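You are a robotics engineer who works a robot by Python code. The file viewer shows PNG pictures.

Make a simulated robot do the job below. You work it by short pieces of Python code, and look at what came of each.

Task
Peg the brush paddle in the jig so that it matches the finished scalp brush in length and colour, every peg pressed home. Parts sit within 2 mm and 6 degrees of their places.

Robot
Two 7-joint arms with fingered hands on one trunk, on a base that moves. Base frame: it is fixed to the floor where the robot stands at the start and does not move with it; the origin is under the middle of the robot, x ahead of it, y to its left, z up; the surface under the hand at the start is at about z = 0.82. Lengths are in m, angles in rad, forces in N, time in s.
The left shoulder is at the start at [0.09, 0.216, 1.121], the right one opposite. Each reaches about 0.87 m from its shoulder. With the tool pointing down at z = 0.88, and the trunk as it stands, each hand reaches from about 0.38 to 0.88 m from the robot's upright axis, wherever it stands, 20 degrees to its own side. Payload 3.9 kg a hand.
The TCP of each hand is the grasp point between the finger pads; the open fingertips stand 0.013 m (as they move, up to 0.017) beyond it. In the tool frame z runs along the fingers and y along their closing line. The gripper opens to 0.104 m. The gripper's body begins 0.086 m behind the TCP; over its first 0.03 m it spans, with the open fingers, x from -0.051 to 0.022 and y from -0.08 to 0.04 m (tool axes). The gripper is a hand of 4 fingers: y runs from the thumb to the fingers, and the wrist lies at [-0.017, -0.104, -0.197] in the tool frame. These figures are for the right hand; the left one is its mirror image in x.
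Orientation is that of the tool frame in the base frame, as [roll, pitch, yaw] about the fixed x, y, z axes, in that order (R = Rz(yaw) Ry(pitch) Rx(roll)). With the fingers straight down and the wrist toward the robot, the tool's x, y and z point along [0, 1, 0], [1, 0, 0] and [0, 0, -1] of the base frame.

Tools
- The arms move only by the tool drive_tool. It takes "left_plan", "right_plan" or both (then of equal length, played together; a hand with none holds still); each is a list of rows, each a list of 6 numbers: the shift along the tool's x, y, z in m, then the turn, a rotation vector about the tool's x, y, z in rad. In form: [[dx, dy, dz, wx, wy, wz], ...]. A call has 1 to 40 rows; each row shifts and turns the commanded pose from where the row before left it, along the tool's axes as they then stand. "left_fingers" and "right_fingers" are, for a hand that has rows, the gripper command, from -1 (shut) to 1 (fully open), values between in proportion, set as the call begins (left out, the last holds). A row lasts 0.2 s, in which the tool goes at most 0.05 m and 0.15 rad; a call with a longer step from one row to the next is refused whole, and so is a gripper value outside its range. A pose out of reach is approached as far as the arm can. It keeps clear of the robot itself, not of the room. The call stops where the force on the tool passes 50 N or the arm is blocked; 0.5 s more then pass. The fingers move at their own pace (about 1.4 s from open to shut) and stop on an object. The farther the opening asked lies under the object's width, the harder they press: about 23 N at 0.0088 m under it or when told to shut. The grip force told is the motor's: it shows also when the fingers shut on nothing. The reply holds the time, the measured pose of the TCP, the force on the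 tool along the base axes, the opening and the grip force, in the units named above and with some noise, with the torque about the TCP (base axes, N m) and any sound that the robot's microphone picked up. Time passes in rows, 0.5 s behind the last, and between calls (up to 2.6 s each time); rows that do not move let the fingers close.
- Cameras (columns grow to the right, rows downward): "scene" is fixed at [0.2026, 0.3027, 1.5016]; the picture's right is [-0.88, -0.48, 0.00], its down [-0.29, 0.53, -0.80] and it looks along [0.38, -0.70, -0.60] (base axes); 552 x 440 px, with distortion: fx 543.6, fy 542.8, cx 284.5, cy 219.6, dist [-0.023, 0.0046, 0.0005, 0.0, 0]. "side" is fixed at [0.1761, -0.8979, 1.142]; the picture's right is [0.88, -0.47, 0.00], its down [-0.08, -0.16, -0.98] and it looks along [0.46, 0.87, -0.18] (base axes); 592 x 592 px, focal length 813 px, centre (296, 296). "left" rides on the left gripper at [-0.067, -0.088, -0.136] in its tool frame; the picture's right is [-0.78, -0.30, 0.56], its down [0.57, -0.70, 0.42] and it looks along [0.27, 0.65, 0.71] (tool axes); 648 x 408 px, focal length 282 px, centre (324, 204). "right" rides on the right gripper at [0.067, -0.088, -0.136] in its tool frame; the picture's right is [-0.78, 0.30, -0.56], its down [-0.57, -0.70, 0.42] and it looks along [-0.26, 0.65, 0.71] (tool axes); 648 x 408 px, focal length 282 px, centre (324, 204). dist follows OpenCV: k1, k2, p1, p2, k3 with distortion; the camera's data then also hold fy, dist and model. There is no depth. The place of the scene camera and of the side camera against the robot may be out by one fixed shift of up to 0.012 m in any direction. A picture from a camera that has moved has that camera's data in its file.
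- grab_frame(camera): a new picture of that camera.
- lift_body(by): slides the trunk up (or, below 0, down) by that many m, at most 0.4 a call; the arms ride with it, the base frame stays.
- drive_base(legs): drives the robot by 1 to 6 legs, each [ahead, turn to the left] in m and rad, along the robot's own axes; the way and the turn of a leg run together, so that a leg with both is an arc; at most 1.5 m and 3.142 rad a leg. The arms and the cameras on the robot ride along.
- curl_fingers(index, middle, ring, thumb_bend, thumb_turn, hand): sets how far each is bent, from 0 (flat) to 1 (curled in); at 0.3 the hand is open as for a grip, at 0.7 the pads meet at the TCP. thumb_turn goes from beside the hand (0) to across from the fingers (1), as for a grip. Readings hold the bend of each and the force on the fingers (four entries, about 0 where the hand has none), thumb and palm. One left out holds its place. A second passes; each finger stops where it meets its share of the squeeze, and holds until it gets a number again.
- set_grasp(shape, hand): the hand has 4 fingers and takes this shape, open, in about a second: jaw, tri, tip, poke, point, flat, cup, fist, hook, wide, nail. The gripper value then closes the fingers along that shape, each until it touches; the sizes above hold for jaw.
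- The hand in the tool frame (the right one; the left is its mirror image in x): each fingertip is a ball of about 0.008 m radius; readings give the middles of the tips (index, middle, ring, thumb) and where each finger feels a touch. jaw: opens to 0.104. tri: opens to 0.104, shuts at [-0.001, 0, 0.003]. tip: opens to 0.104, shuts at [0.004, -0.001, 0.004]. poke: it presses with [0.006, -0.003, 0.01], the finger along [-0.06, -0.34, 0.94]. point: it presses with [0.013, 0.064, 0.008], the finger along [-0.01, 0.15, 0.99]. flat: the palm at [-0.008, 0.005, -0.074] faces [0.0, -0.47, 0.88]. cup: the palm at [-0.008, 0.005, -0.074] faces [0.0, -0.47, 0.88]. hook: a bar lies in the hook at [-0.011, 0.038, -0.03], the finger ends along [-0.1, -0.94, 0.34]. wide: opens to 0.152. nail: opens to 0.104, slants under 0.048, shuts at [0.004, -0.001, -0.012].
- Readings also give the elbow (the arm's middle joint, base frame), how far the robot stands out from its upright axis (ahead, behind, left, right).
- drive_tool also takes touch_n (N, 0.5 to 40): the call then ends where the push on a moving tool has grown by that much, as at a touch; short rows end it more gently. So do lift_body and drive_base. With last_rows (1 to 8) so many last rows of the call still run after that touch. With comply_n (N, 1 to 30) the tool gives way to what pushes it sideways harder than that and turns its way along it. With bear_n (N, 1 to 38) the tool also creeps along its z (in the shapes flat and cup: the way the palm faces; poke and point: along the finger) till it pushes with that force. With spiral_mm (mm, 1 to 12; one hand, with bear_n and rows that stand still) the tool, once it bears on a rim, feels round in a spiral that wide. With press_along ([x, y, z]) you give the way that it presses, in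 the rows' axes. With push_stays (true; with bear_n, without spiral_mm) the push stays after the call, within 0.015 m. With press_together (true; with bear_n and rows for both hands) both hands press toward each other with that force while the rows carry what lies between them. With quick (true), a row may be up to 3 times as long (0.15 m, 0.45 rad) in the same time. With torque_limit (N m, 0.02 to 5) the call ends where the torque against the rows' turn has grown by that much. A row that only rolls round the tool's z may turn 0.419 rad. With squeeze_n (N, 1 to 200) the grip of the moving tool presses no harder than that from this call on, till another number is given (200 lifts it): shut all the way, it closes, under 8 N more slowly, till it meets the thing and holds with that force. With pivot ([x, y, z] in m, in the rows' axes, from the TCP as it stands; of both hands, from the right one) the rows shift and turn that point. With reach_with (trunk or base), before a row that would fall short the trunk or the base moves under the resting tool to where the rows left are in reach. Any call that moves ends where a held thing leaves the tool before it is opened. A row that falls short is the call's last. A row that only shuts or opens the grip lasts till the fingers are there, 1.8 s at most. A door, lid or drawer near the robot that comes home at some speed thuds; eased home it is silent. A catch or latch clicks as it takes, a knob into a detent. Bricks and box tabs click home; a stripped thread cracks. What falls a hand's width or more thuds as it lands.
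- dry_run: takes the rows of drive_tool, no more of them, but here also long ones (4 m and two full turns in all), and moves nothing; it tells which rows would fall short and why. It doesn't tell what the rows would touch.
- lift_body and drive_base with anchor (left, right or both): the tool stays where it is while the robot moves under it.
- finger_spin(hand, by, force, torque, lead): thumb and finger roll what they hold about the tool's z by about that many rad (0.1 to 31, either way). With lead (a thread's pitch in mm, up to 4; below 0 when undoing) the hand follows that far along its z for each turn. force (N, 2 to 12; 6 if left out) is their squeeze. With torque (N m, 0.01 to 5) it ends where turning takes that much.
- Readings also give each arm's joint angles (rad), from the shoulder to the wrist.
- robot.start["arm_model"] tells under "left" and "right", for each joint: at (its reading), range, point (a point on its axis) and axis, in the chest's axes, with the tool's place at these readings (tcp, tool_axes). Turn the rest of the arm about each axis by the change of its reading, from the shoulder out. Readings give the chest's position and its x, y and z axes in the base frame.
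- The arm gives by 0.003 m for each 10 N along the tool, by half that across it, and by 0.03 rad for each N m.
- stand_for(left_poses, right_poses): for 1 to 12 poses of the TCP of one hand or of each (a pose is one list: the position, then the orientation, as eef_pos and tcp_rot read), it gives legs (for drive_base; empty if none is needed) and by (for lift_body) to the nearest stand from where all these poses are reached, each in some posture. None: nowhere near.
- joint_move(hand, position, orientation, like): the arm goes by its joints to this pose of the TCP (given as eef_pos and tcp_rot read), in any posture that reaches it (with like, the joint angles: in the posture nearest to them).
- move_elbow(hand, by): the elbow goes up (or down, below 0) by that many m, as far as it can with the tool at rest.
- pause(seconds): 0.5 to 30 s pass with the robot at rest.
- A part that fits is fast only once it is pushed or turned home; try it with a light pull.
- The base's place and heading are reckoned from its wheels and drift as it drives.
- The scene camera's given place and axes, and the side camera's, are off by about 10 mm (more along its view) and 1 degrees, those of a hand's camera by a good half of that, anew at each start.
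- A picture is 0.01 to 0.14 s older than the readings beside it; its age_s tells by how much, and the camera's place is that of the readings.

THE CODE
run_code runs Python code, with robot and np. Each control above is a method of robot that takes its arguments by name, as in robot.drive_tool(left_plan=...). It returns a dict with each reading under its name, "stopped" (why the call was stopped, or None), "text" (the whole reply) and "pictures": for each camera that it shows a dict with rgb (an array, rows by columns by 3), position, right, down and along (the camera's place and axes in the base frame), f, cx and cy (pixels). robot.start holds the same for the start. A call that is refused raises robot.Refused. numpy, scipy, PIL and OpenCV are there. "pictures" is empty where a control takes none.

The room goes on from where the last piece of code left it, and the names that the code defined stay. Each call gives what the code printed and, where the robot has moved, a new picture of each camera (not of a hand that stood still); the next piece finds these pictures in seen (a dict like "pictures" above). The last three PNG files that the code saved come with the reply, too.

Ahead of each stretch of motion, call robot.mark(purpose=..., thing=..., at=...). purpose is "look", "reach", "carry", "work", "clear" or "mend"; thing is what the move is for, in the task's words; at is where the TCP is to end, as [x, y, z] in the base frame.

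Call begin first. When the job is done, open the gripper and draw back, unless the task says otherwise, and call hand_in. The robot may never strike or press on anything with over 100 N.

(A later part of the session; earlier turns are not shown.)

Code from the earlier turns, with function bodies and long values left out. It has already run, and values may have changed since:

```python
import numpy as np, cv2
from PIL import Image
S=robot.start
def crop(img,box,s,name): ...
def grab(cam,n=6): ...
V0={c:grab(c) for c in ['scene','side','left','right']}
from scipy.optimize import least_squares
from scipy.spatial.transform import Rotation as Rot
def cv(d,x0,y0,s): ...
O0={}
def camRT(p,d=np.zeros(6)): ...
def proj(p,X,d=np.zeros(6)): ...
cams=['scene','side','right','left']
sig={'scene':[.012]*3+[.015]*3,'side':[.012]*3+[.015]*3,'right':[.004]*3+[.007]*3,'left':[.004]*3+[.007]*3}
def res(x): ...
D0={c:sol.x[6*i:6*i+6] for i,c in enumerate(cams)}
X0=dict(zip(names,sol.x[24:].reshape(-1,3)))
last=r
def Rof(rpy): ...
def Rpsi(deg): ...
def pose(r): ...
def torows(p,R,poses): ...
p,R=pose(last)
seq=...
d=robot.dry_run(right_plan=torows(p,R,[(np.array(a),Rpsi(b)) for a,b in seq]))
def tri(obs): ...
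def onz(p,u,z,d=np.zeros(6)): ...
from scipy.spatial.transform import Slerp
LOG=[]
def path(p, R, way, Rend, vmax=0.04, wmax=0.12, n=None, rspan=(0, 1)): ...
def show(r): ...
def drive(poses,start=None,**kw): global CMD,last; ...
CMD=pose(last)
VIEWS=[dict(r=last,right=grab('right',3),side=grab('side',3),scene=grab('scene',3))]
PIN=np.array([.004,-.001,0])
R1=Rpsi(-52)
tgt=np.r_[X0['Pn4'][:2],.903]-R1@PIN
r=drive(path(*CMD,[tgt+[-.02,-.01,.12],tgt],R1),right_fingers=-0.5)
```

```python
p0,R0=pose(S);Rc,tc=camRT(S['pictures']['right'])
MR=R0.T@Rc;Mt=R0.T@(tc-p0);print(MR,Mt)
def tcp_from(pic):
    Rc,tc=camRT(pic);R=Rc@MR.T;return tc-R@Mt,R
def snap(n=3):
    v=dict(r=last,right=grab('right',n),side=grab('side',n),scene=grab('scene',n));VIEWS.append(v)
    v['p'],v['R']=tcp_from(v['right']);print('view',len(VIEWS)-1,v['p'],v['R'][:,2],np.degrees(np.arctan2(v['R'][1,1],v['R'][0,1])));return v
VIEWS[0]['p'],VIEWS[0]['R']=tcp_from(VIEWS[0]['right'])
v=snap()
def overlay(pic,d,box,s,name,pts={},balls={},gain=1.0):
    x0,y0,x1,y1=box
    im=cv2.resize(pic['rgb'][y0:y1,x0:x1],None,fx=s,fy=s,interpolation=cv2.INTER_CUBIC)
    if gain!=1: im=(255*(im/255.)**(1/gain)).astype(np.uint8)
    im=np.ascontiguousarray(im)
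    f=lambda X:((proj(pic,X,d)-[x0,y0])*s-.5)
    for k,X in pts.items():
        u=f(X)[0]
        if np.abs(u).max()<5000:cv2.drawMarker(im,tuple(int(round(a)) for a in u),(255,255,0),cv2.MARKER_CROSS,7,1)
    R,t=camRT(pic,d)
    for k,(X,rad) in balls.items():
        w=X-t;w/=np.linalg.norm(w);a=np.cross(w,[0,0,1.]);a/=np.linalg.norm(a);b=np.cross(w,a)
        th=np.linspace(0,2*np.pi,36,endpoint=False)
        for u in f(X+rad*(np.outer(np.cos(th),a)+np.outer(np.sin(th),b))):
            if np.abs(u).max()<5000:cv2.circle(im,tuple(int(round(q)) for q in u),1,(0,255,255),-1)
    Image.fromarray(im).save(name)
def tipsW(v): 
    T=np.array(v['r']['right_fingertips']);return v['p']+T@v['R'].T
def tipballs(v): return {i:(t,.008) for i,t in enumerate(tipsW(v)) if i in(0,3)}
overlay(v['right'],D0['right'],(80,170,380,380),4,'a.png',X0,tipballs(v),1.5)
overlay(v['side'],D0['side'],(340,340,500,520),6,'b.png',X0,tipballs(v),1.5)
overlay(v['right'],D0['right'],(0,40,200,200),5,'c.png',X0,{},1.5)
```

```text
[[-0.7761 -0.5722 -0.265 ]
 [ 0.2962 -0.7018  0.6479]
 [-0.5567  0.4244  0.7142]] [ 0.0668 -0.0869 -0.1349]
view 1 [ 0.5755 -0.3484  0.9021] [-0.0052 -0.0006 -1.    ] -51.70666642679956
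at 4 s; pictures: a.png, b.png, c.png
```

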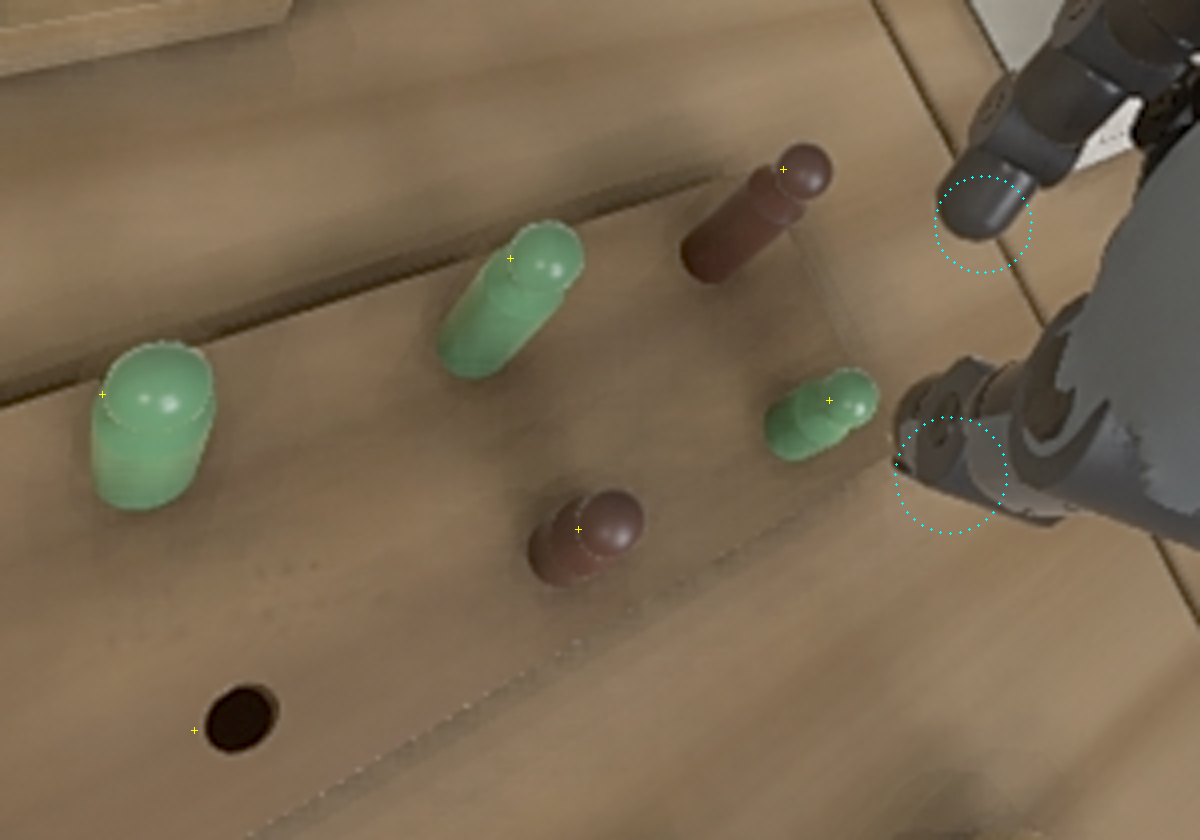

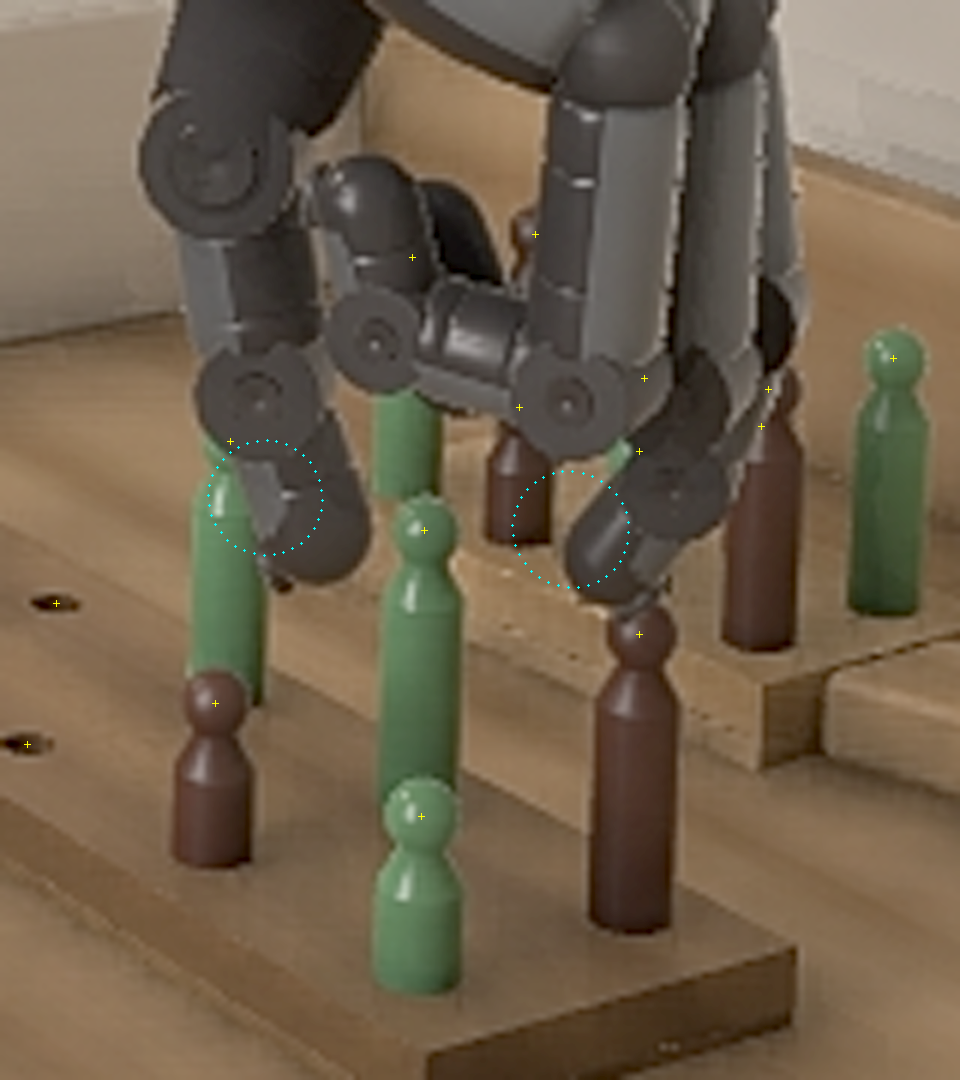

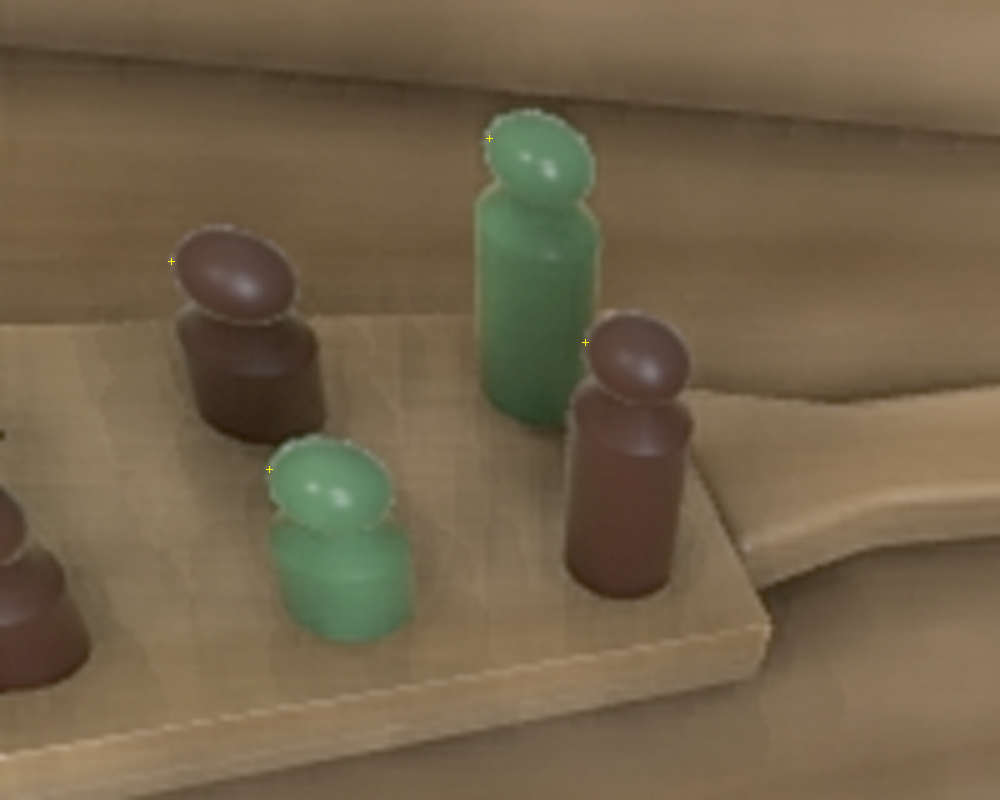

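```python
for rr in [S,LOG[0]]:
    p_,R_=pose(rr);Rc,tc=camRT(rr['pictures']['right']);print(R_.T@(tc-p_),Rot.from_matrix(MR.T@R_.T@Rc).as_rotvec(),tc)
print(v['right']['position'],[robot.grab_frame(camera='right')['pictures']['right']['position'] for i in range(4)])
print(VIEWS[0]['p'],pose(VIEWS[0]['r'])[0])
v0=VIEWS[0]
overlay(v0['side'],D0['side'],(180,80,400,170),5,'a.png',{},tipballs(v0),1.5)
overlay(v0['scene'],D0['scene'],(335,70,455,150),8,'b.png',{},tipballs(v0),1.5)
overlay(v['scene'],D0['scene'],(230,200,310,280),10,'c.png',{},tipballs(v),1.5)
```

```text
[ 0.0668 -0.0869 -0.1349] [ 0.  0. -0.] [ 0.329  -0.3734  1.2811]
Traceback (most recent call last):
  File "code8", line 3, in <module>
    p_,R_=pose(rr);Rc,tc=camRT(rr['pictures']['right']);print(R_.T@(tc-p_),Rot.from_matrix(MR.T@R_.T@Rc).as_rotvec(),tc)
                               ~~~~~~~~~~~~~~^^^^^^^^^
KeyError: 'right'
at 4 s; pictures: none, as the robot has not moved
```

```python
print(list(LOG[0]['pictures']),list(seen))
p_,R_=pose(last)
for pic in [seen.get('right'),v['right']]:
    if pic is None: continue
    Rc,tc=camRT(pic);print(R_.T@(tc-p_),Rot.from_matrix(MR.T@R_.T@Rc).as_rotvec(),tc)
print([robot.grab_frame(camera='right')['pictures']['right']['position'] for i in range(4)])
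print(VIEWS[0]['p'],pose(VIEWS[0]['r'])[0],V0['right']['position'],VIEWS[0]['right']['position'])
v0=VIEWS[0]
overlay(v0['side'],D0['side'],(180,80,400,170),5,'a.png',{},tipballs(v0),1.5)
overlay(v0['scene'],D0['scene'],(335,70,455,150),8,'b.png',{},tipballs(v0),1.5)
overlay(v['scene'],D0['scene'],(230,200,310,280),10,'c.png',{},tipballs(v),1.5)
```

```text
[] ['scene', 'right', 'left', 'side']
[ 0.0666 -0.0885 -0.1355] [ 0.0002 -0.0006  0.    ] [ 0.5748 -0.2387  1.0369]
[ 0.0666 -0.0885 -0.1355] [ 0.0002 -0.0006  0.    ] [ 0.5748 -0.2387  1.0369]
[array([ 0.5748, -0.2387,  1.0369]), array([ 0.5748, -0.2387,  1.0369]), array([ 0.5748, -0.2387,  1.0369]), array([ 0.5748, -0.2387,  1.0369])]
[ 0.4158 -0.4402  1.1464] [ 0.4158 -0.4403  1.1464] [ 0.329  -0.3734  1.2811] [ 0.3289 -0.3733  1.2812]
at 4 s; pictures: a.png, b.png, c.png
```

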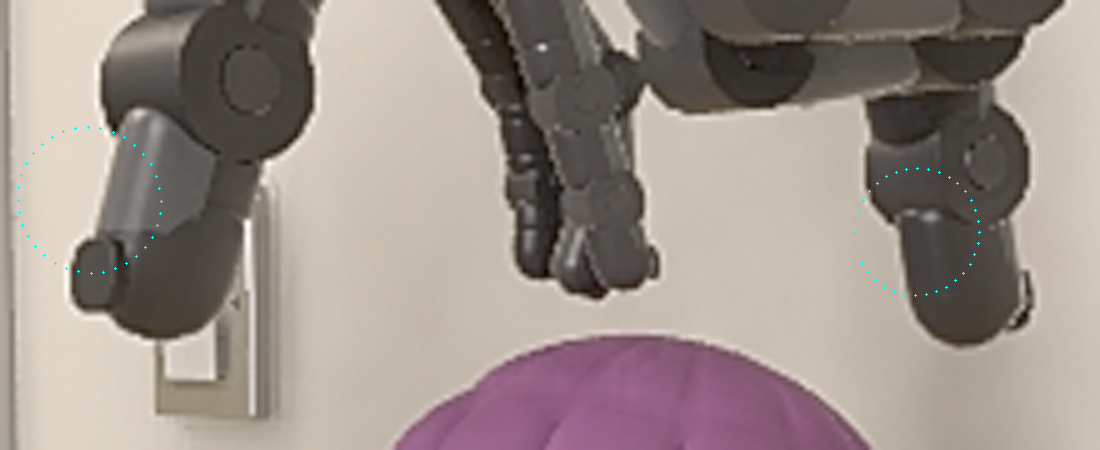

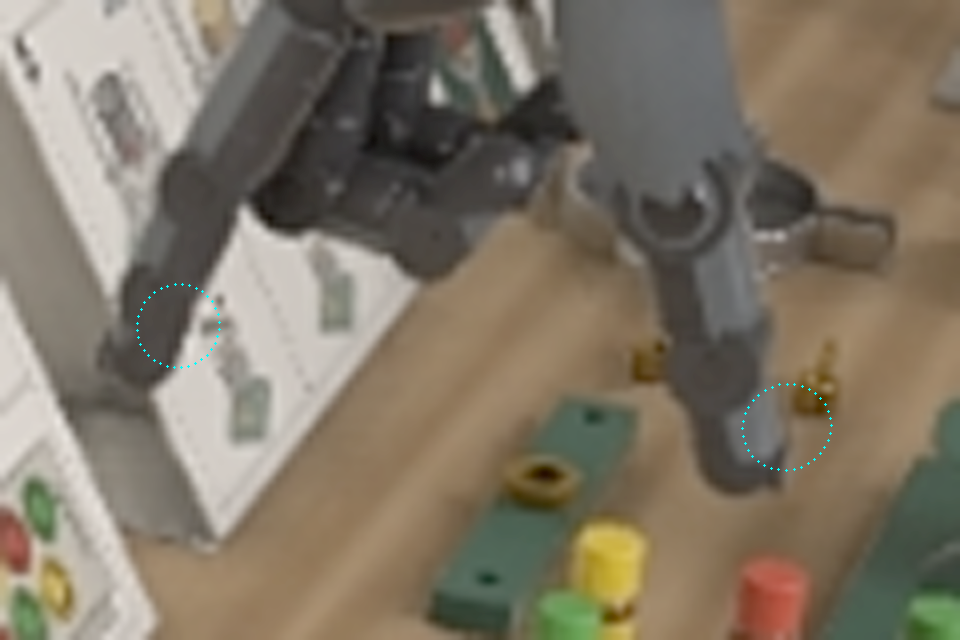

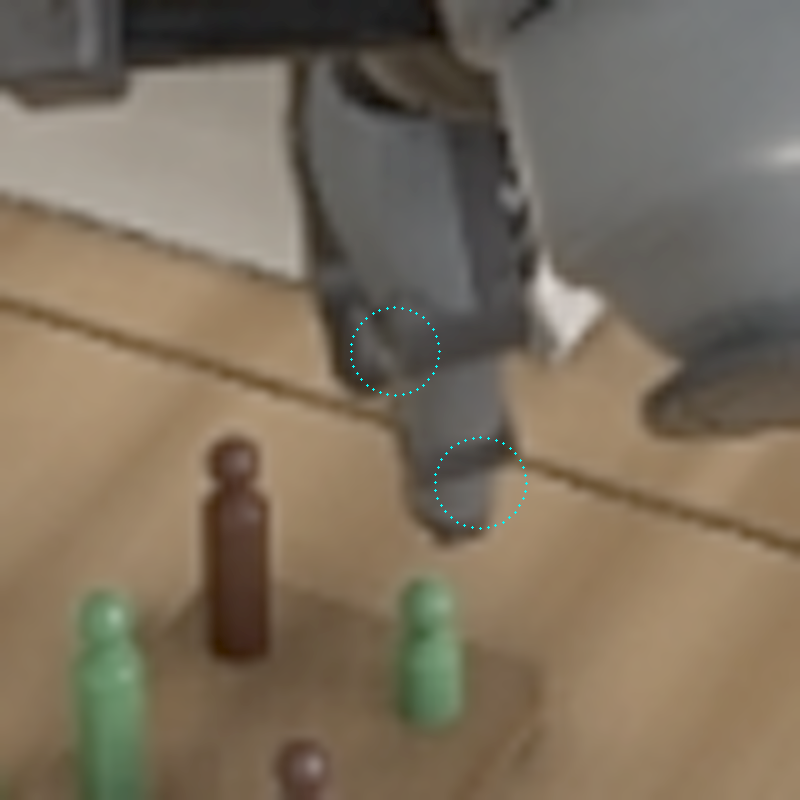

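```python
def tipsW(v):
    p_,R_=pose(v['r']);T=np.array(v['r']['right_fingertips']);return p_+T@R_.T
OBS=[]  # (cam, pic, viewid, name or fixed point, uv, sigma px)
for c in cams:
    for k,u in O0[c].items():OBS.append((c,V0[c],0,k,u,.3))
def addobs(c,vi,d,x0,y0,s,sg=.4):
    for k,u in cv(d,x0,y0,s).items():
        if k in('index','thumb'):
            OBS.append((c,VIEWS[vi][c],vi,tipsW(VIEWS[vi])[0 if k=='index' else 3],u,{'side':1.2,'scene':1.,'right':1.5}[c]))
        else:OBS.append((c,VIEWS[vi][c],vi,k,u,sg))
addobs('side',0,dict(thumb=(163,272),index=(965,290)),180,80,5)
addobs('scene',0,dict(thumb=(735,455),index=(140,355)),335,70,8)
addobs('side',1,dict(thumb=(318,530),index=(612,556)),340,340,6)
addobs('scene',1,dict(thumb=(447,500),index=(375,355)),230,200,10)
addobs('right',1,dict(index=(979,201),Pf2=(160,383),Pf3=(546,256),Pf4=(804,171),Pn3=(611,523),Pn4=(853,395),Rn2=(242,718)),80,170,4)
addobs('right',1,dict(S2f=(236,274),S3f=(540,159),S2n=(331,484),S3n=(638,357)),0,40,5)
GRID={'H%d%s'%(i,s):(j*.03,-i*.03) for i in range(4) for j,s in enumerate('nf')}
def BA(verbose=True):
    global D,X,DV
    names=sorted({o[3] for o in OBS if isinstance(o[3],str)})
    vids=sorted({o[2] for o in OBS if o[0]=='right'})
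    groups={}
    for i,o in enumerate(OBS):groups.setdefault((o[0],id(o[1]),o[2]),[]).append(i)
    def unpack(x):
        return {c:x[6*i:6*i+6] for i,c in enumerate(cams)},{vi:x[24+6*i:30+6*i] for i,vi in enumerate(vids)},dict(zip(names,x[24+6*len(vids):].reshape(-1,3)))
    def res(x):
        D,DV,X=unpack(x);r=np.zeros((len(OBS),2))
        for (c,_,vi),ii in groups.items():
            P=np.array([X[OBS[i][3]] if isinstance(OBS[i][3],str) else OBS[i][3] for i in ii])
            r[ii]=(proj(OBS[ii[0]][1],P,D[c]+(DV[vi] if c=='right' else 0))-np.array([OBS[i][4] for i in ii]))/np.array([OBS[i][5] for i in ii])[:,None]
        r=[r.ravel()]
        for c in cams:r.append(D[c]/sig[c])
        for vi in vids:r.append(DV[vi]/([.0003]*3+[.001]*3))
        for grp in (list(GRID),['Pf0','Pf2','Pf3','Pf4'],['Pn0','Pn1','Pn3','Pn4'],['Rf1','Rn2'],['S0n','S0f','S3n','S3f']):
            z=np.array([X[k][2] for k in grp]);r.append((z-z.mean())/.0002)
        return np.concatenate(r)
    Xi=dict(X0);Xi.update(globals().get('X',{}) if isinstance(globals().get('X'),dict) else {})
    x0=np.r_[np.concatenate([D0[c] for c in cams]),np.zeros(6*len(vids)),np.concatenate([Xi.get(k,[.55,-.25,.84]) for k in names])]
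    s=least_squares(res,x0,loss='soft_l1',f_scale=2,x_scale=1e-3)
    D,DV,X=unpack(s.x)
    if verbose:
        print('cost',s.cost,len(s.fun))
        for c in cams:print(c,D[c])
        for vi in vids:print('view',vi,DV[vi])
        rr=s.fun[:2*len(OBS)].reshape(-1,2)
        for o,q in zip(OBS,rr):
            if np.abs(q).max()>2 or not isinstance(o[3],str):print(o[0],o[2],o[3],q*o[5])
        cov=np.sqrt(np.diag(np.linalg.inv(s.jac.T@s.jac)))[24+6*len(vids):].reshape(-1,3)
        for k,c_ in zip(names,cov):
            if k[0]!='S':print(k,X[k],c_)
BA()
```

```text
cost 43.06832846025233 272
scene [-0.0038  0.0061 -0.03    0.0135  0.0085 -0.0101]
side [-0.0061 -0.0003  0.014  -0.005  -0.0017 -0.0037]
right [-0.0003  0.006  -0.0149  0.0009 -0.0001  0.0016]
left [-0.0032 -0.0033 -0.0068  0.0002  0.0001  0.0015]
view 0 [-0.      0.     -0.0001  0.     -0.0002 -0.0003]
view 1 [ 0.     -0.      0.     -0.      0.0002  0.0003]
left 0 Rf1 [-0.1721  0.6408]
side 0 [ 0.3565 -0.4404  1.145 ] [-0.4148 -0.8185]
side 0 [ 0.4741 -0.4276  1.1432] [-0.351  -0.0445]
scene 0 [ 0.3565 -0.4404  1.145 ] [0.6298 0.0855]
scene 0 [ 0.4741 -0.4276  1.1432] [ 0.478 -0.029]
side 1 [ 0.5621 -0.3327  0.899 ] [-0.7358  0.0998]
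side 1 [ 0.5951 -0.3598  0.8976] [0.5972 0.9241]
scene 1 [ 0.5621 -0.3327  0.899 ] [ 0.498  -1.1675]
scene 1 [ 0.5951 -0.3598  0.8976] [-0.6505  0.3513]
right 1 [ 0.5951 -0.3598  0.8976] [-0.6198 -1.0072]
H0f [ 0.4794 -0.1642  0.8423] [0.001  0.001  0.0007]
H0n [ 0.4495 -0.1658  0.8423] [0.001  0.001  0.0007]
H1f [ 0.481  -0.1943  0.8423] [0.0009 0.0009 0.0007]
H1n [ 0.4508 -0.1957  0.8424] [0.0009 0.0009 0.0007]
H2f [ 0.4826 -0.2243  0.8423] [0.0008 0.0009 0.0007]
H2n [ 0.4525 -0.2258  0.8424] [0.0008 0.0009 0.0007]
H3f [ 0.484  -0.2543  0.8424] [0.0008 0.0008 0.0007]
H3n [ 0.4541 -0.2559  0.8424] [0.0008 0.0009 0.0007]
Pf0 [ 0.603  -0.1427  0.8777] [0.001  0.001  0.0007]
Pf2 [ 0.6083 -0.243   0.8778] [0.0008 0.0008 0.0007]
Pf3 [ 0.611  -0.2926  0.8779] [0.0007 0.0008 0.0007]
Pf4 [ 0.6136 -0.3426  0.8776] [0.0007 0.0007 0.0007]
Pn0 [ 0.563  -0.1446  0.8579] [0.001  0.001  0.0007]
Pn1 [ 0.5658 -0.1948  0.8579] [0.0009 0.0009 0.0007]
Pn3 [ 0.5711 -0.2949  0.8577] [0.0007 0.0007 0.0007]
Pn4 [ 0.5737 -0.345   0.8579] [0.0006 0.0007 0.0007]
Rf1 [ 0.6058 -0.1928  0.8334] [0.0009 0.0009 0.0008]
Rn2 [ 0.5684 -0.2449  0.8334] [0.0008 0.0008 0.0007]
at 4 s; pictures: none, as the robot has not moved
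```

```python
sig={'scene':[.012,.012,.03]+[.015]*3,'side':[.012,.012,.03]+[.015]*3,'right':[.005,.005,.015]+[.008]*3,'left':[.005,.005,.015]+[.008]*3}
BA()
def pegpts(b,hl):
    return b
overlay(v['right'],D['right'],(220,170,380,320),7,'a.png',X,tipballs(v),1.5)
overlay(v['side'],D['side'],(340,340,500,520),6,'b.png',{k+str(h):np.r_[X[k][:2],X['Rn2'][2]+h/1000] for k in ['Pn4','Pf4'] for h in range(0,50,5)},tipballs(v),1.5)
```

```text
cost 34.42527159731628 272
scene [-0.0029  0.0064 -0.0313  0.0137  0.0074 -0.0105]
side [-0.0055 -0.      0.0134 -0.0044 -0.0029 -0.0043]
right [-0.0005  0.0063 -0.0156  0.0021  0.0003  0.0009]
left [-0.0034 -0.0039 -0.0085 -0.0014 -0.0026  0.0025]
view 0 [ 0.      0.     -0.0001  0.     -0.0002 -0.0003]
view 1 [-0.     -0.      0.0001  0.      0.0002  0.0003]
side 0 [ 0.3565 -0.4404  1.145 ] [-0.219  -0.6985]
side 0 [ 0.4741 -0.4276  1.1432] [-0.2457  0.1715]
scene 0 [ 0.3565 -0.4404  1.145 ] [0.4452 0.2052]
scene 0 [ 0.4741 -0.4276  1.1432] [0.4218 0.0997]
side 1 [ 0.5621 -0.3327  0.899 ] [-0.5571  0.1871]
side 1 [ 0.5951 -0.3598  0.8976] [0.7437 1.0438]
scene 1 [ 0.5621 -0.3327  0.899 ] [ 0.5769 -1.2446]
scene 1 [ 0.5951 -0.3598  0.8976] [-0.5387  0.295 ]
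right 1 [ 0.5951 -0.3598  0.8976] [-0.383  -0.9874]
H0f [ 0.4792 -0.1638  0.8423] [0.001  0.001  0.0007]
H0n [ 0.4492 -0.1655  0.8422] [0.001  0.001  0.0007]
H1f [ 0.4808 -0.1939  0.8422] [0.0009 0.0009 0.0007]
H1n [ 0.4506 -0.1954  0.8423] [0.0009 0.001  0.0007]
H2f [ 0.4825 -0.224   0.8422] [0.0009 0.0009 0.0007]
H2n [ 0.4523 -0.2255  0.8423] [0.0009 0.0009 0.0007]
H3f [ 0.4839 -0.254   0.8423] [0.0008 0.0008 0.0007]
H3n [ 0.454  -0.2557  0.8423] [0.0008 0.0009 0.0007]
Pf0 [ 0.6028 -0.1421  0.8777] [0.0011 0.001  0.0007]
Pf2 [ 0.6083 -0.2425  0.8779] [0.0008 0.0009 0.0007]
Pf3 [ 0.611  -0.2922  0.8779] [0.0007 0.0008 0.0007]
Pf4 [ 0.6137 -0.3422  0.8776] [0.0007 0.0007 0.0007]
Pn0 [ 0.5628 -0.1441  0.8579] [0.0011 0.001  0.0007]
Pn1 [ 0.5656 -0.1943  0.8579] [0.001  0.0009 0.0007]
Pn3 [ 0.5711 -0.2946  0.8577] [0.0007 0.0007 0.0007]
Pn4 [ 0.5737 -0.3448  0.8579] [0.0006 0.0007 0.0007]
Rf1 [ 0.6058 -0.1923  0.8334] [0.001  0.0009 0.0008]
Rn2 [ 0.5683 -0.2445  0.8333] [0.0008 0.0008 0.0007]
at 4 s; pictures: a.png, b.png
```

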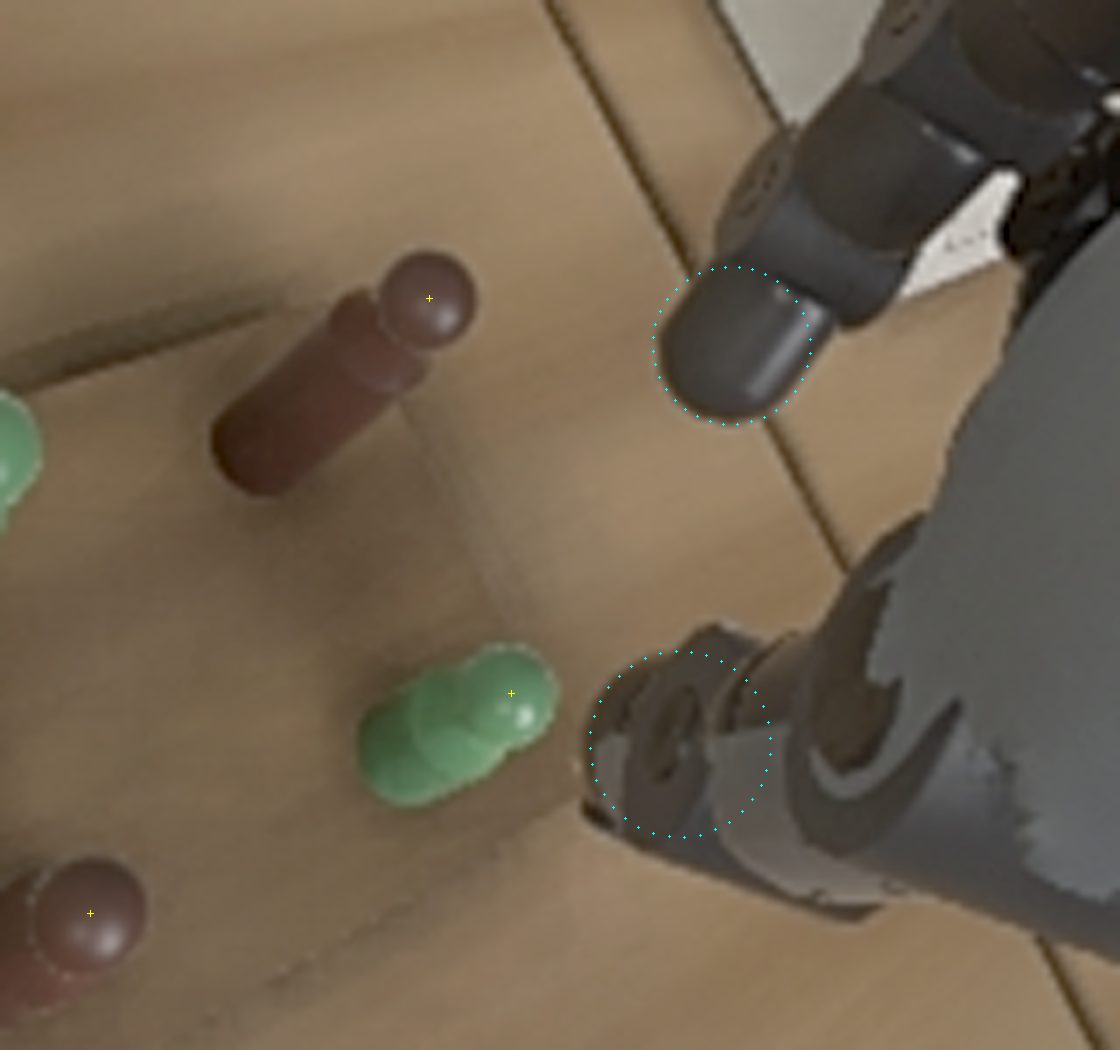

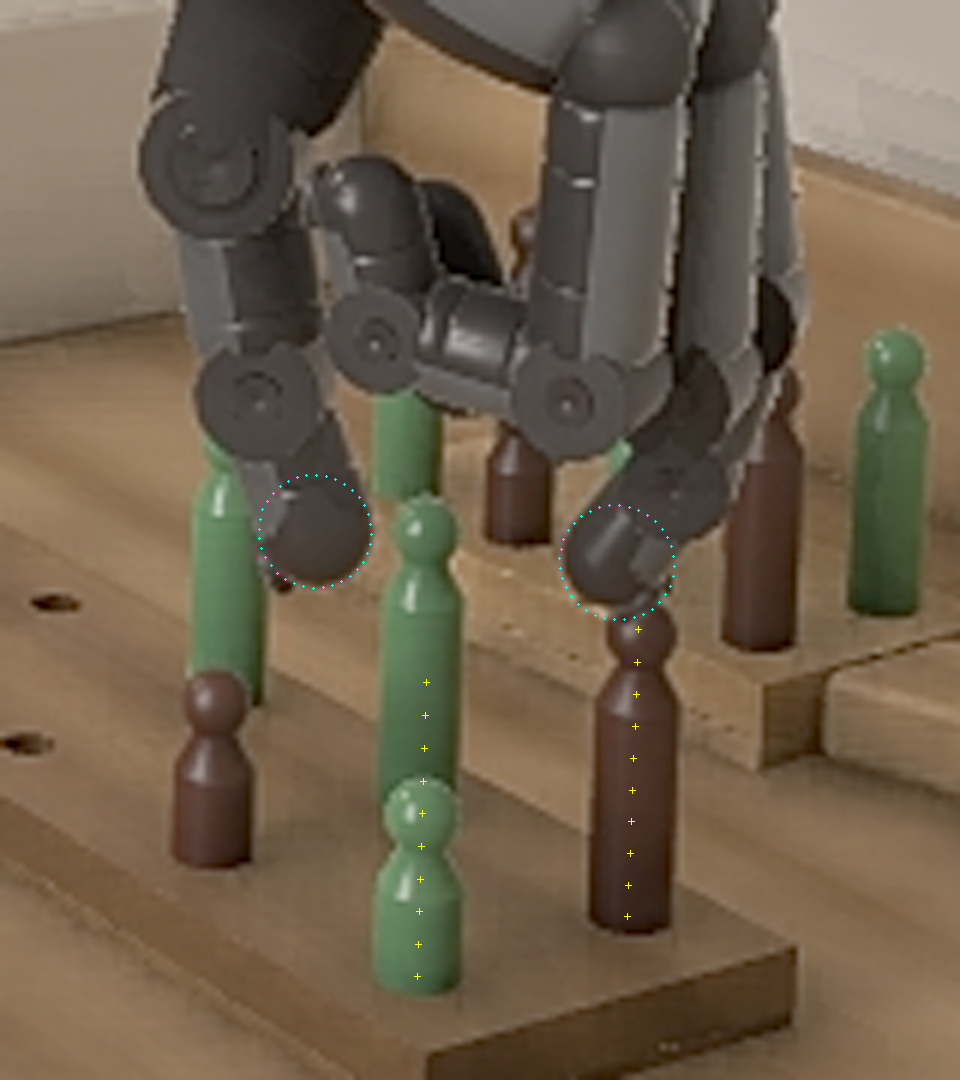

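```python
PIN=np.array([.0035,-.001,0])
ZR=0.8333;ZP=0.8423
tgt=np.r_[X['Pn4'][:2],ZR+.016]-R1@PIN
robot.mark(purpose="reach",thing="short green peg",at=tgt.tolist())
st=pose(last)
r=drive(path(*st,[tgt+[0,0,.04],tgt+[0,0,.02],tgt],R1,n=5),start=st)
print(tgt)
v=snap()
p_,R_=pose(last);Rc,tc=camRT(v['right']);print('mount',R_.T@(tc-p_))
overlay(v['right'],D['right'],(240,170,400,320),7,'a.png',X,tipballs(v),1.5)
overlay(v['side'],D['side'],(340,400,500,540),6,'b.png',X,tipballs(v),1.5)
```

```text
t 5.0 stopped None pos [ 0.5711 -0.3483  0.8507] psi -52.24 zaxis [ 0.0038  0.0049 -1.    ] F [-0.1, -0.1, -1.3] T [0.03, -0.02, -0.06] w 0.0247 grip 0.1 [0.0, 0.0, 0.0, 0.0, 0.0, 0.1]
  tips [0.0082, 0.0195, 0.0038] [-0.0009, -0.0222, 0.0026] q [0.593, 1.232, -0.731, 2.026, 0.654, -1.644, 1.723]
   ["right joints allow a turn about the tool's z of: [1.396, -4.363]"]
[ 0.5716 -0.3477  0.8493]
view 2 [ 0.5715 -0.347   0.8517] [ 0.0042  0.0026 -1.    ] -52.14165029942504
mount [ 0.0679 -0.088  -0.1356]
at 5 s; pictures: scene, right, side, a.png, b.png
```

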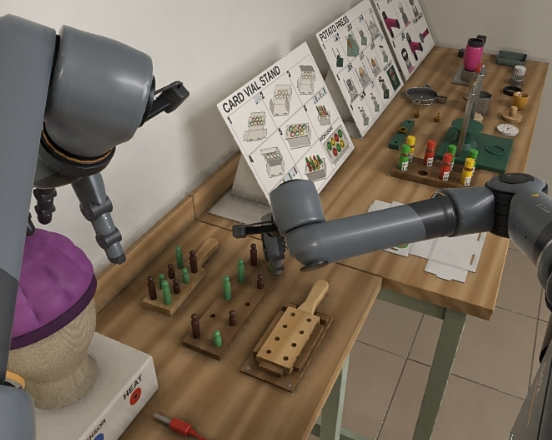

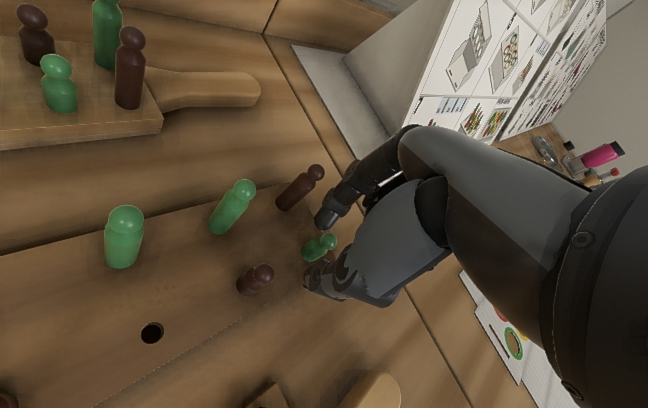

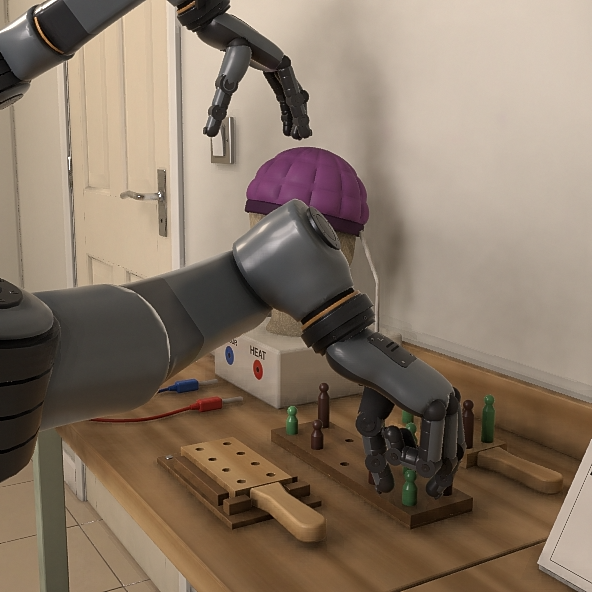

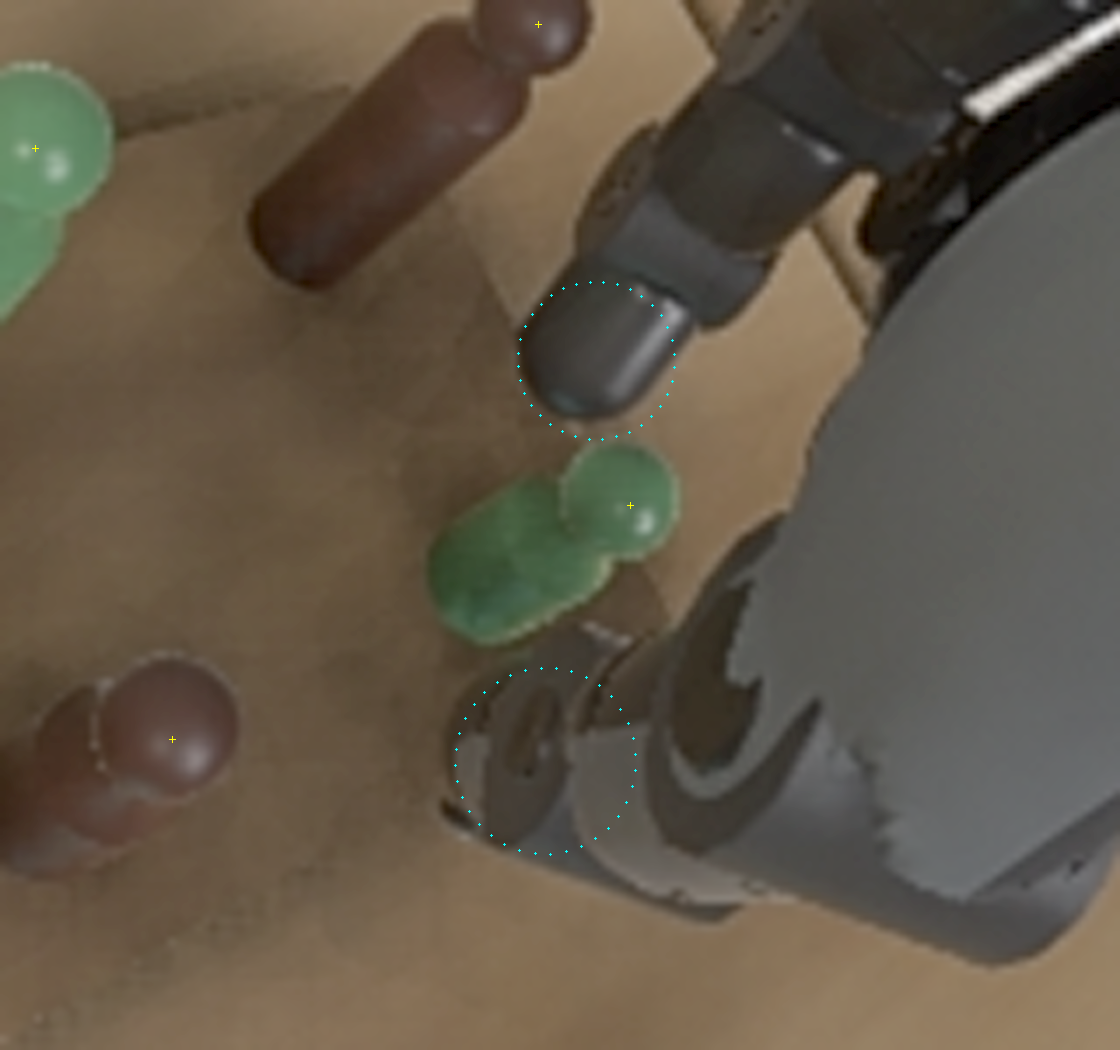

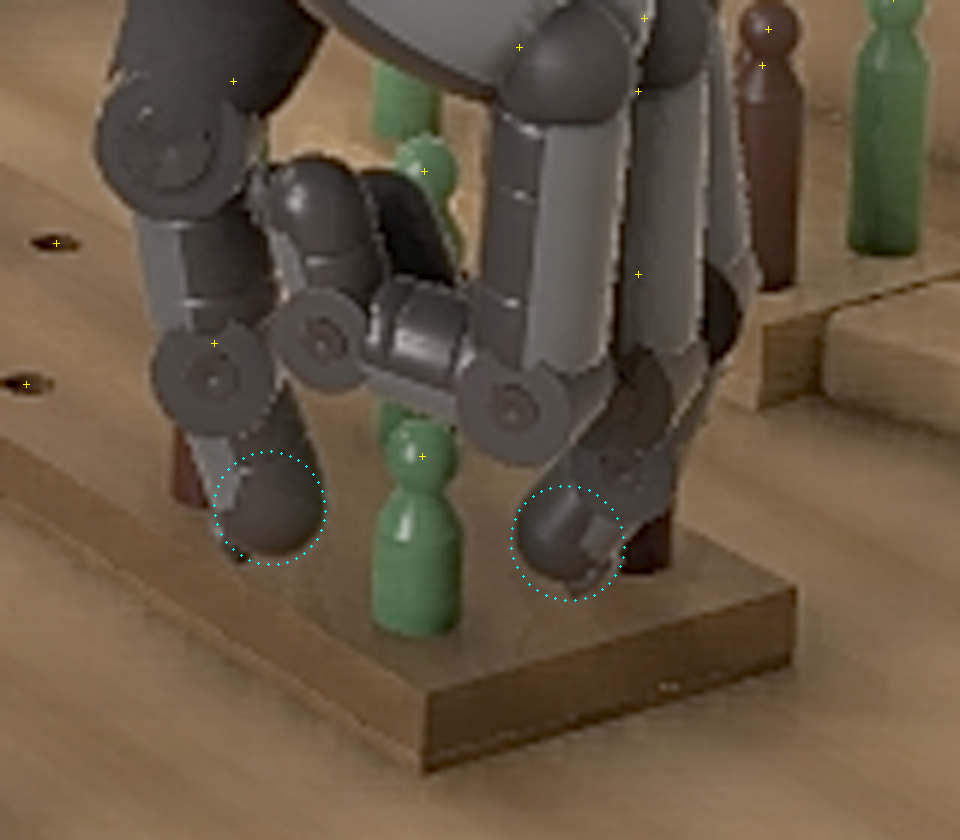

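```python
addobs('side',2,dict(thumb=(271,503),index=(565,535)),340,400,6)
addobs('right',2,dict(index=(591,350),Pn4=(619,499),Pn3=(170,724),Pf3=(35,140)),240,170,7)
overlay(v['right'],D['right'],(90,150,340,360),5,'a.png',X,{},1.5)
overlay(v['right'],D['right'],(0,0,200,140),5,'b.png',X,{},1.5)
for vv in VIEWS:
    p_,R_=pose(vv['r']);Rc,tc=camRT(vv['right']);print(R_.T@(tc-p_),Rot.from_matrix(MR.T@R_.T@Rc).as_rotvec())
print(seen['right']['position'],v['right']['position'])
```

```text
[ 0.0669 -0.0869 -0.1349] [0.0001 0.0002 0.0001]
[ 0.0666 -0.0885 -0.1355] [ 0.0002 -0.0006  0.    ]
[ 0.0679 -0.088  -0.1356] [ 0.0023  0.0012 -0.0014]
[ 0.5704 -0.2378  0.9868] [ 0.5704 -0.2378  0.9868]
at 5 s; pictures: a.png, b.png
```

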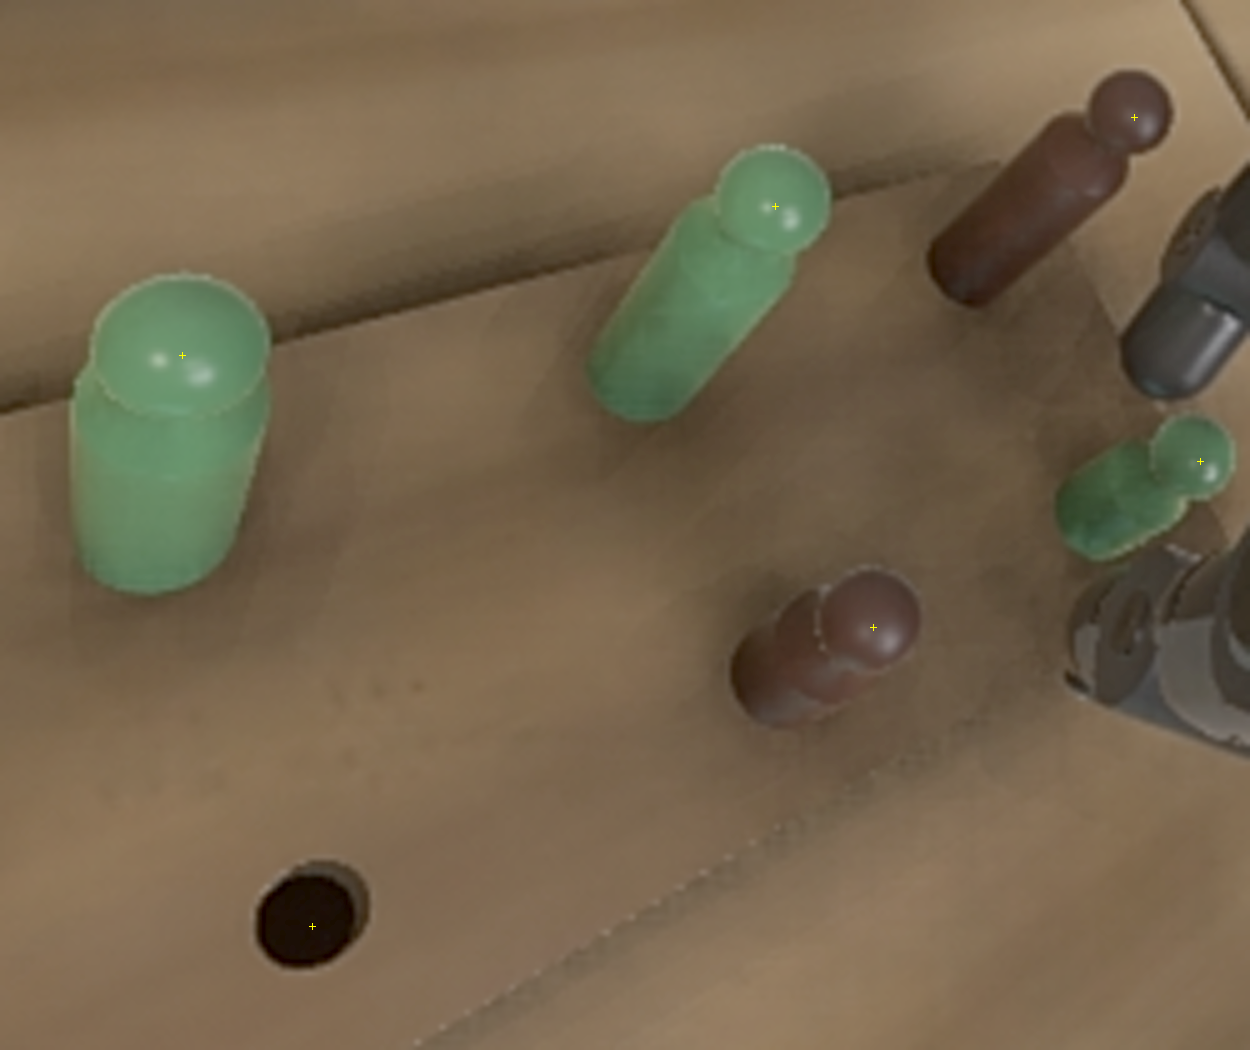

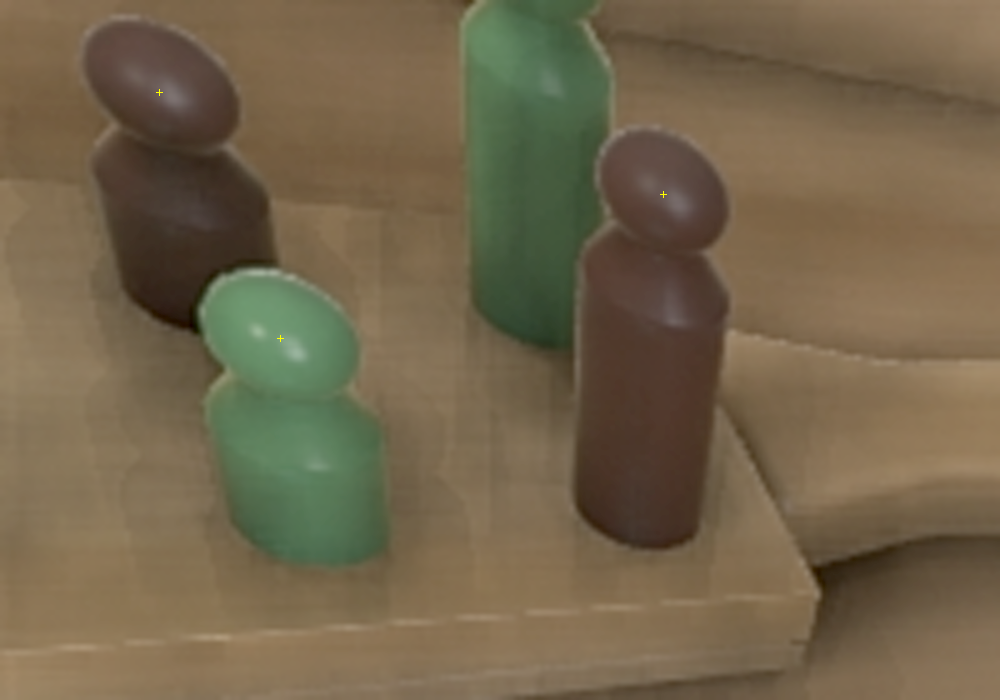

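```python
addobs('right',2,dict(Pf2=(180,346),Pf4=(1130,111),Rn2=(312,914)),90,150,5)
addobs('right',2,dict(S2f=(161,86),S2n=(280,334),S3n=(663,190)),0,0,5)
# convert fingertip observations to tool-frame points
OB=[]
for c,pic,vi,k,u,sg in OBS:
    if not isinstance(k,str):
        p_,R_=pose(VIEWS[vi]['r']);k=R_.T@(k-p_)
    OB.append((c,pic,vi,k,u,sg))
def addobs(c,vi,d,x0,y0,s,sg=.4):
    for k,u in cv(d,x0,y0,s).items():
        if k in('index','thumb'):
            OB.append((c,VIEWS[vi][c],vi,np.array(VIEWS[vi]['r']['right_fingertips'][0 if k=='index' else 3]),u,{'side':.8,'scene':1.,'right':1.}[c]))
        else:OB.append((c,VIEWS[vi][c],vi,k,u,sg))
MT0=np.array([.067,-.088,-.1355])
def handpic(p,R):
    Rc=R@MR;return dict(position=p+R@MT0,right=Rc[:,0],down=Rc[:,1],along=Rc[:,2],f=281.8,cx=324.,cy=204.)
def vpose(vi,dv):
    p,R=pose(VIEWS[vi]['r']);return p+dv[:3],Rot.from_rotvec(dv[3:]).as_matrix()@R
def BA(verbose=True):
    global D,X,DV
    names=sorted({o[3] for o in OB if isinstance(o[3],str)})
    vids=sorted({o[2] for o in OB})
    groups={}
    for i,o in enumerate(OB):groups.setdefault((o[0],o[2]),[]).append(i)
    def unpack(x):
        return {c:x[6*i:6*i+6] for i,c in enumerate(cams)},{vi:x[24+6*i:30+6*i] for i,vi in enumerate(vids)},dict(zip(names,x[24+6*len(vids):].reshape(-1,3)))
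    def res(x):
        D,DV,X=unpack(x);r=np.zeros((len(OB),2));VP={vi:vpose(vi,DV[vi]) for vi in vids}
        for (c,vi),ii in groups.items():
            p,R=VP[vi]
            P=np.array([X[OB[i][3]] if isinstance(OB[i][3],str) else p+R@OB[i][3] for i in ii])
            r[ii]=(proj(handpic(p,R) if c=='right' else V0[c],P,D[c])-np.array([OB[i][4] for i in ii]))/np.array([OB[i][5] for i in ii])[:,None]
        r=[r.ravel()]
        for c in cams:r.append(D[c]/sig[c])
        for vi in vids:r.append(DV[vi]/([.0005]*3+[.002]*3))
        for grp in (list(GRID),['Pf0','Pf2','Pf3','Pf4'],['Pn0','Pn1','Pn3','Pn4'],['Rf1','Rn2'],['S0n','S0f','S3n','S3f']):
            z=np.array([X[k][2] for k in grp]);r.append((z-z.mean())/.0002)
        return np.concatenate(r)
    x0=np.r_[np.concatenate([D[c] for c in cams]),np.concatenate([DV.get(vi,np.zeros(6)) for vi in vids]),np.concatenate([X.get(k,[.55,-.25,.84]) for k in names])]
    s=least_squares(res,x0,loss='soft_l1',f_scale=2,x_scale=1e-3)
    D,DV,X=unpack(s.x)
    if verbose:
        print('cost',s.cost,len(s.fun))
        for c in cams:print(c,D[c])
        for vi in vids:
            p,R=pose(VIEWS[vi]['r']);Rc,tc=camRT(VIEWS[vi]['right']);Rg=Rc@MR.T
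            print('view',vi,DV[vi]*1000,'by camera data',(tc-Rg@MT0-p)*1000,Rot.from_matrix(Rg@R.T).as_rotvec()*1000)
        rr=s.fun[:2*len(OB)].reshape(-1,2)
        for o,q in zip(OB,rr):
            if np.abs(q).max()>2:print(o[0],o[2],o[3],q*o[5])
        for k in names:
            if k[0]!='S':print(k,X[k])
BA()
p_,R_=vpose(2,DV[2]);print('peg in tool',R_.T@(X['Pn4']-p_),R_.T@(X['Pn4']-[0,0,.012]-p_))
```

```text
cost 38.19562894466357 302
scene [-0.0014  0.0074 -0.0332  0.0146  0.0062 -0.0106]
side [-0.005   0.0004  0.0108 -0.0043 -0.0038 -0.0049]
right [-0.0009  0.0065 -0.0162  0.0024  0.0028 -0.0005]
left [-0.0039 -0.0035 -0.0093 -0.0013 -0.0031  0.0018]
view 0 [ 0.1055 -0.0208 -0.0127 -0.1546 -0.0101  0.1782] by camera data [ 1.1451 -0.0934 -0.6245] [-0.0736 -0.2093 -0.151 ]
view 1 [-0.3027 -0.1097 -0.2653 -0.0726 -0.8276 -0.9149] by camera data [-0.5615  0.2263 -0.0365] [ 0.4141 -0.2906  0.3564]
view 2 [ 0.1704  0.1039  0.2407 -0.4092  0.2707  0.6533] by camera data [0.9785 0.2593 0.3156] [-2.3112 -0.4423  1.7439]
H0f [ 0.4787 -0.1639  0.8415]
H0n [ 0.4486 -0.1656  0.8415]
H1f [ 0.4803 -0.1941  0.8415]
H1n [ 0.4501 -0.1956  0.8415]
H2f [ 0.482  -0.2242  0.8415]
H2n [ 0.4518 -0.2258  0.8416]
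H3f [ 0.4835 -0.2543  0.8415]
H3n [ 0.4535 -0.256   0.8415]
Pf0 [ 0.6027 -0.1421  0.8771]
Pf2 [ 0.6084 -0.2426  0.8773]
Pf3 [ 0.611  -0.2927  0.8773]
Pf4 [ 0.6138 -0.3428  0.8771]
Pn0 [ 0.5625 -0.1441  0.8572]
Pn1 [ 0.5654 -0.1944  0.8572]
Pn3 [ 0.5711 -0.295   0.857 ]
Pn4 [ 0.5737 -0.3451  0.8571]
Rf1 [ 0.6057 -0.1924  0.8327]
Rn2 [ 0.5682 -0.2447  0.8326]
peg in tool [ 0.0038 -0.0009 -0.0062] [ 0.0038 -0.0009  0.0058]
at 5 s; pictures: none, as the robot has not moved
```

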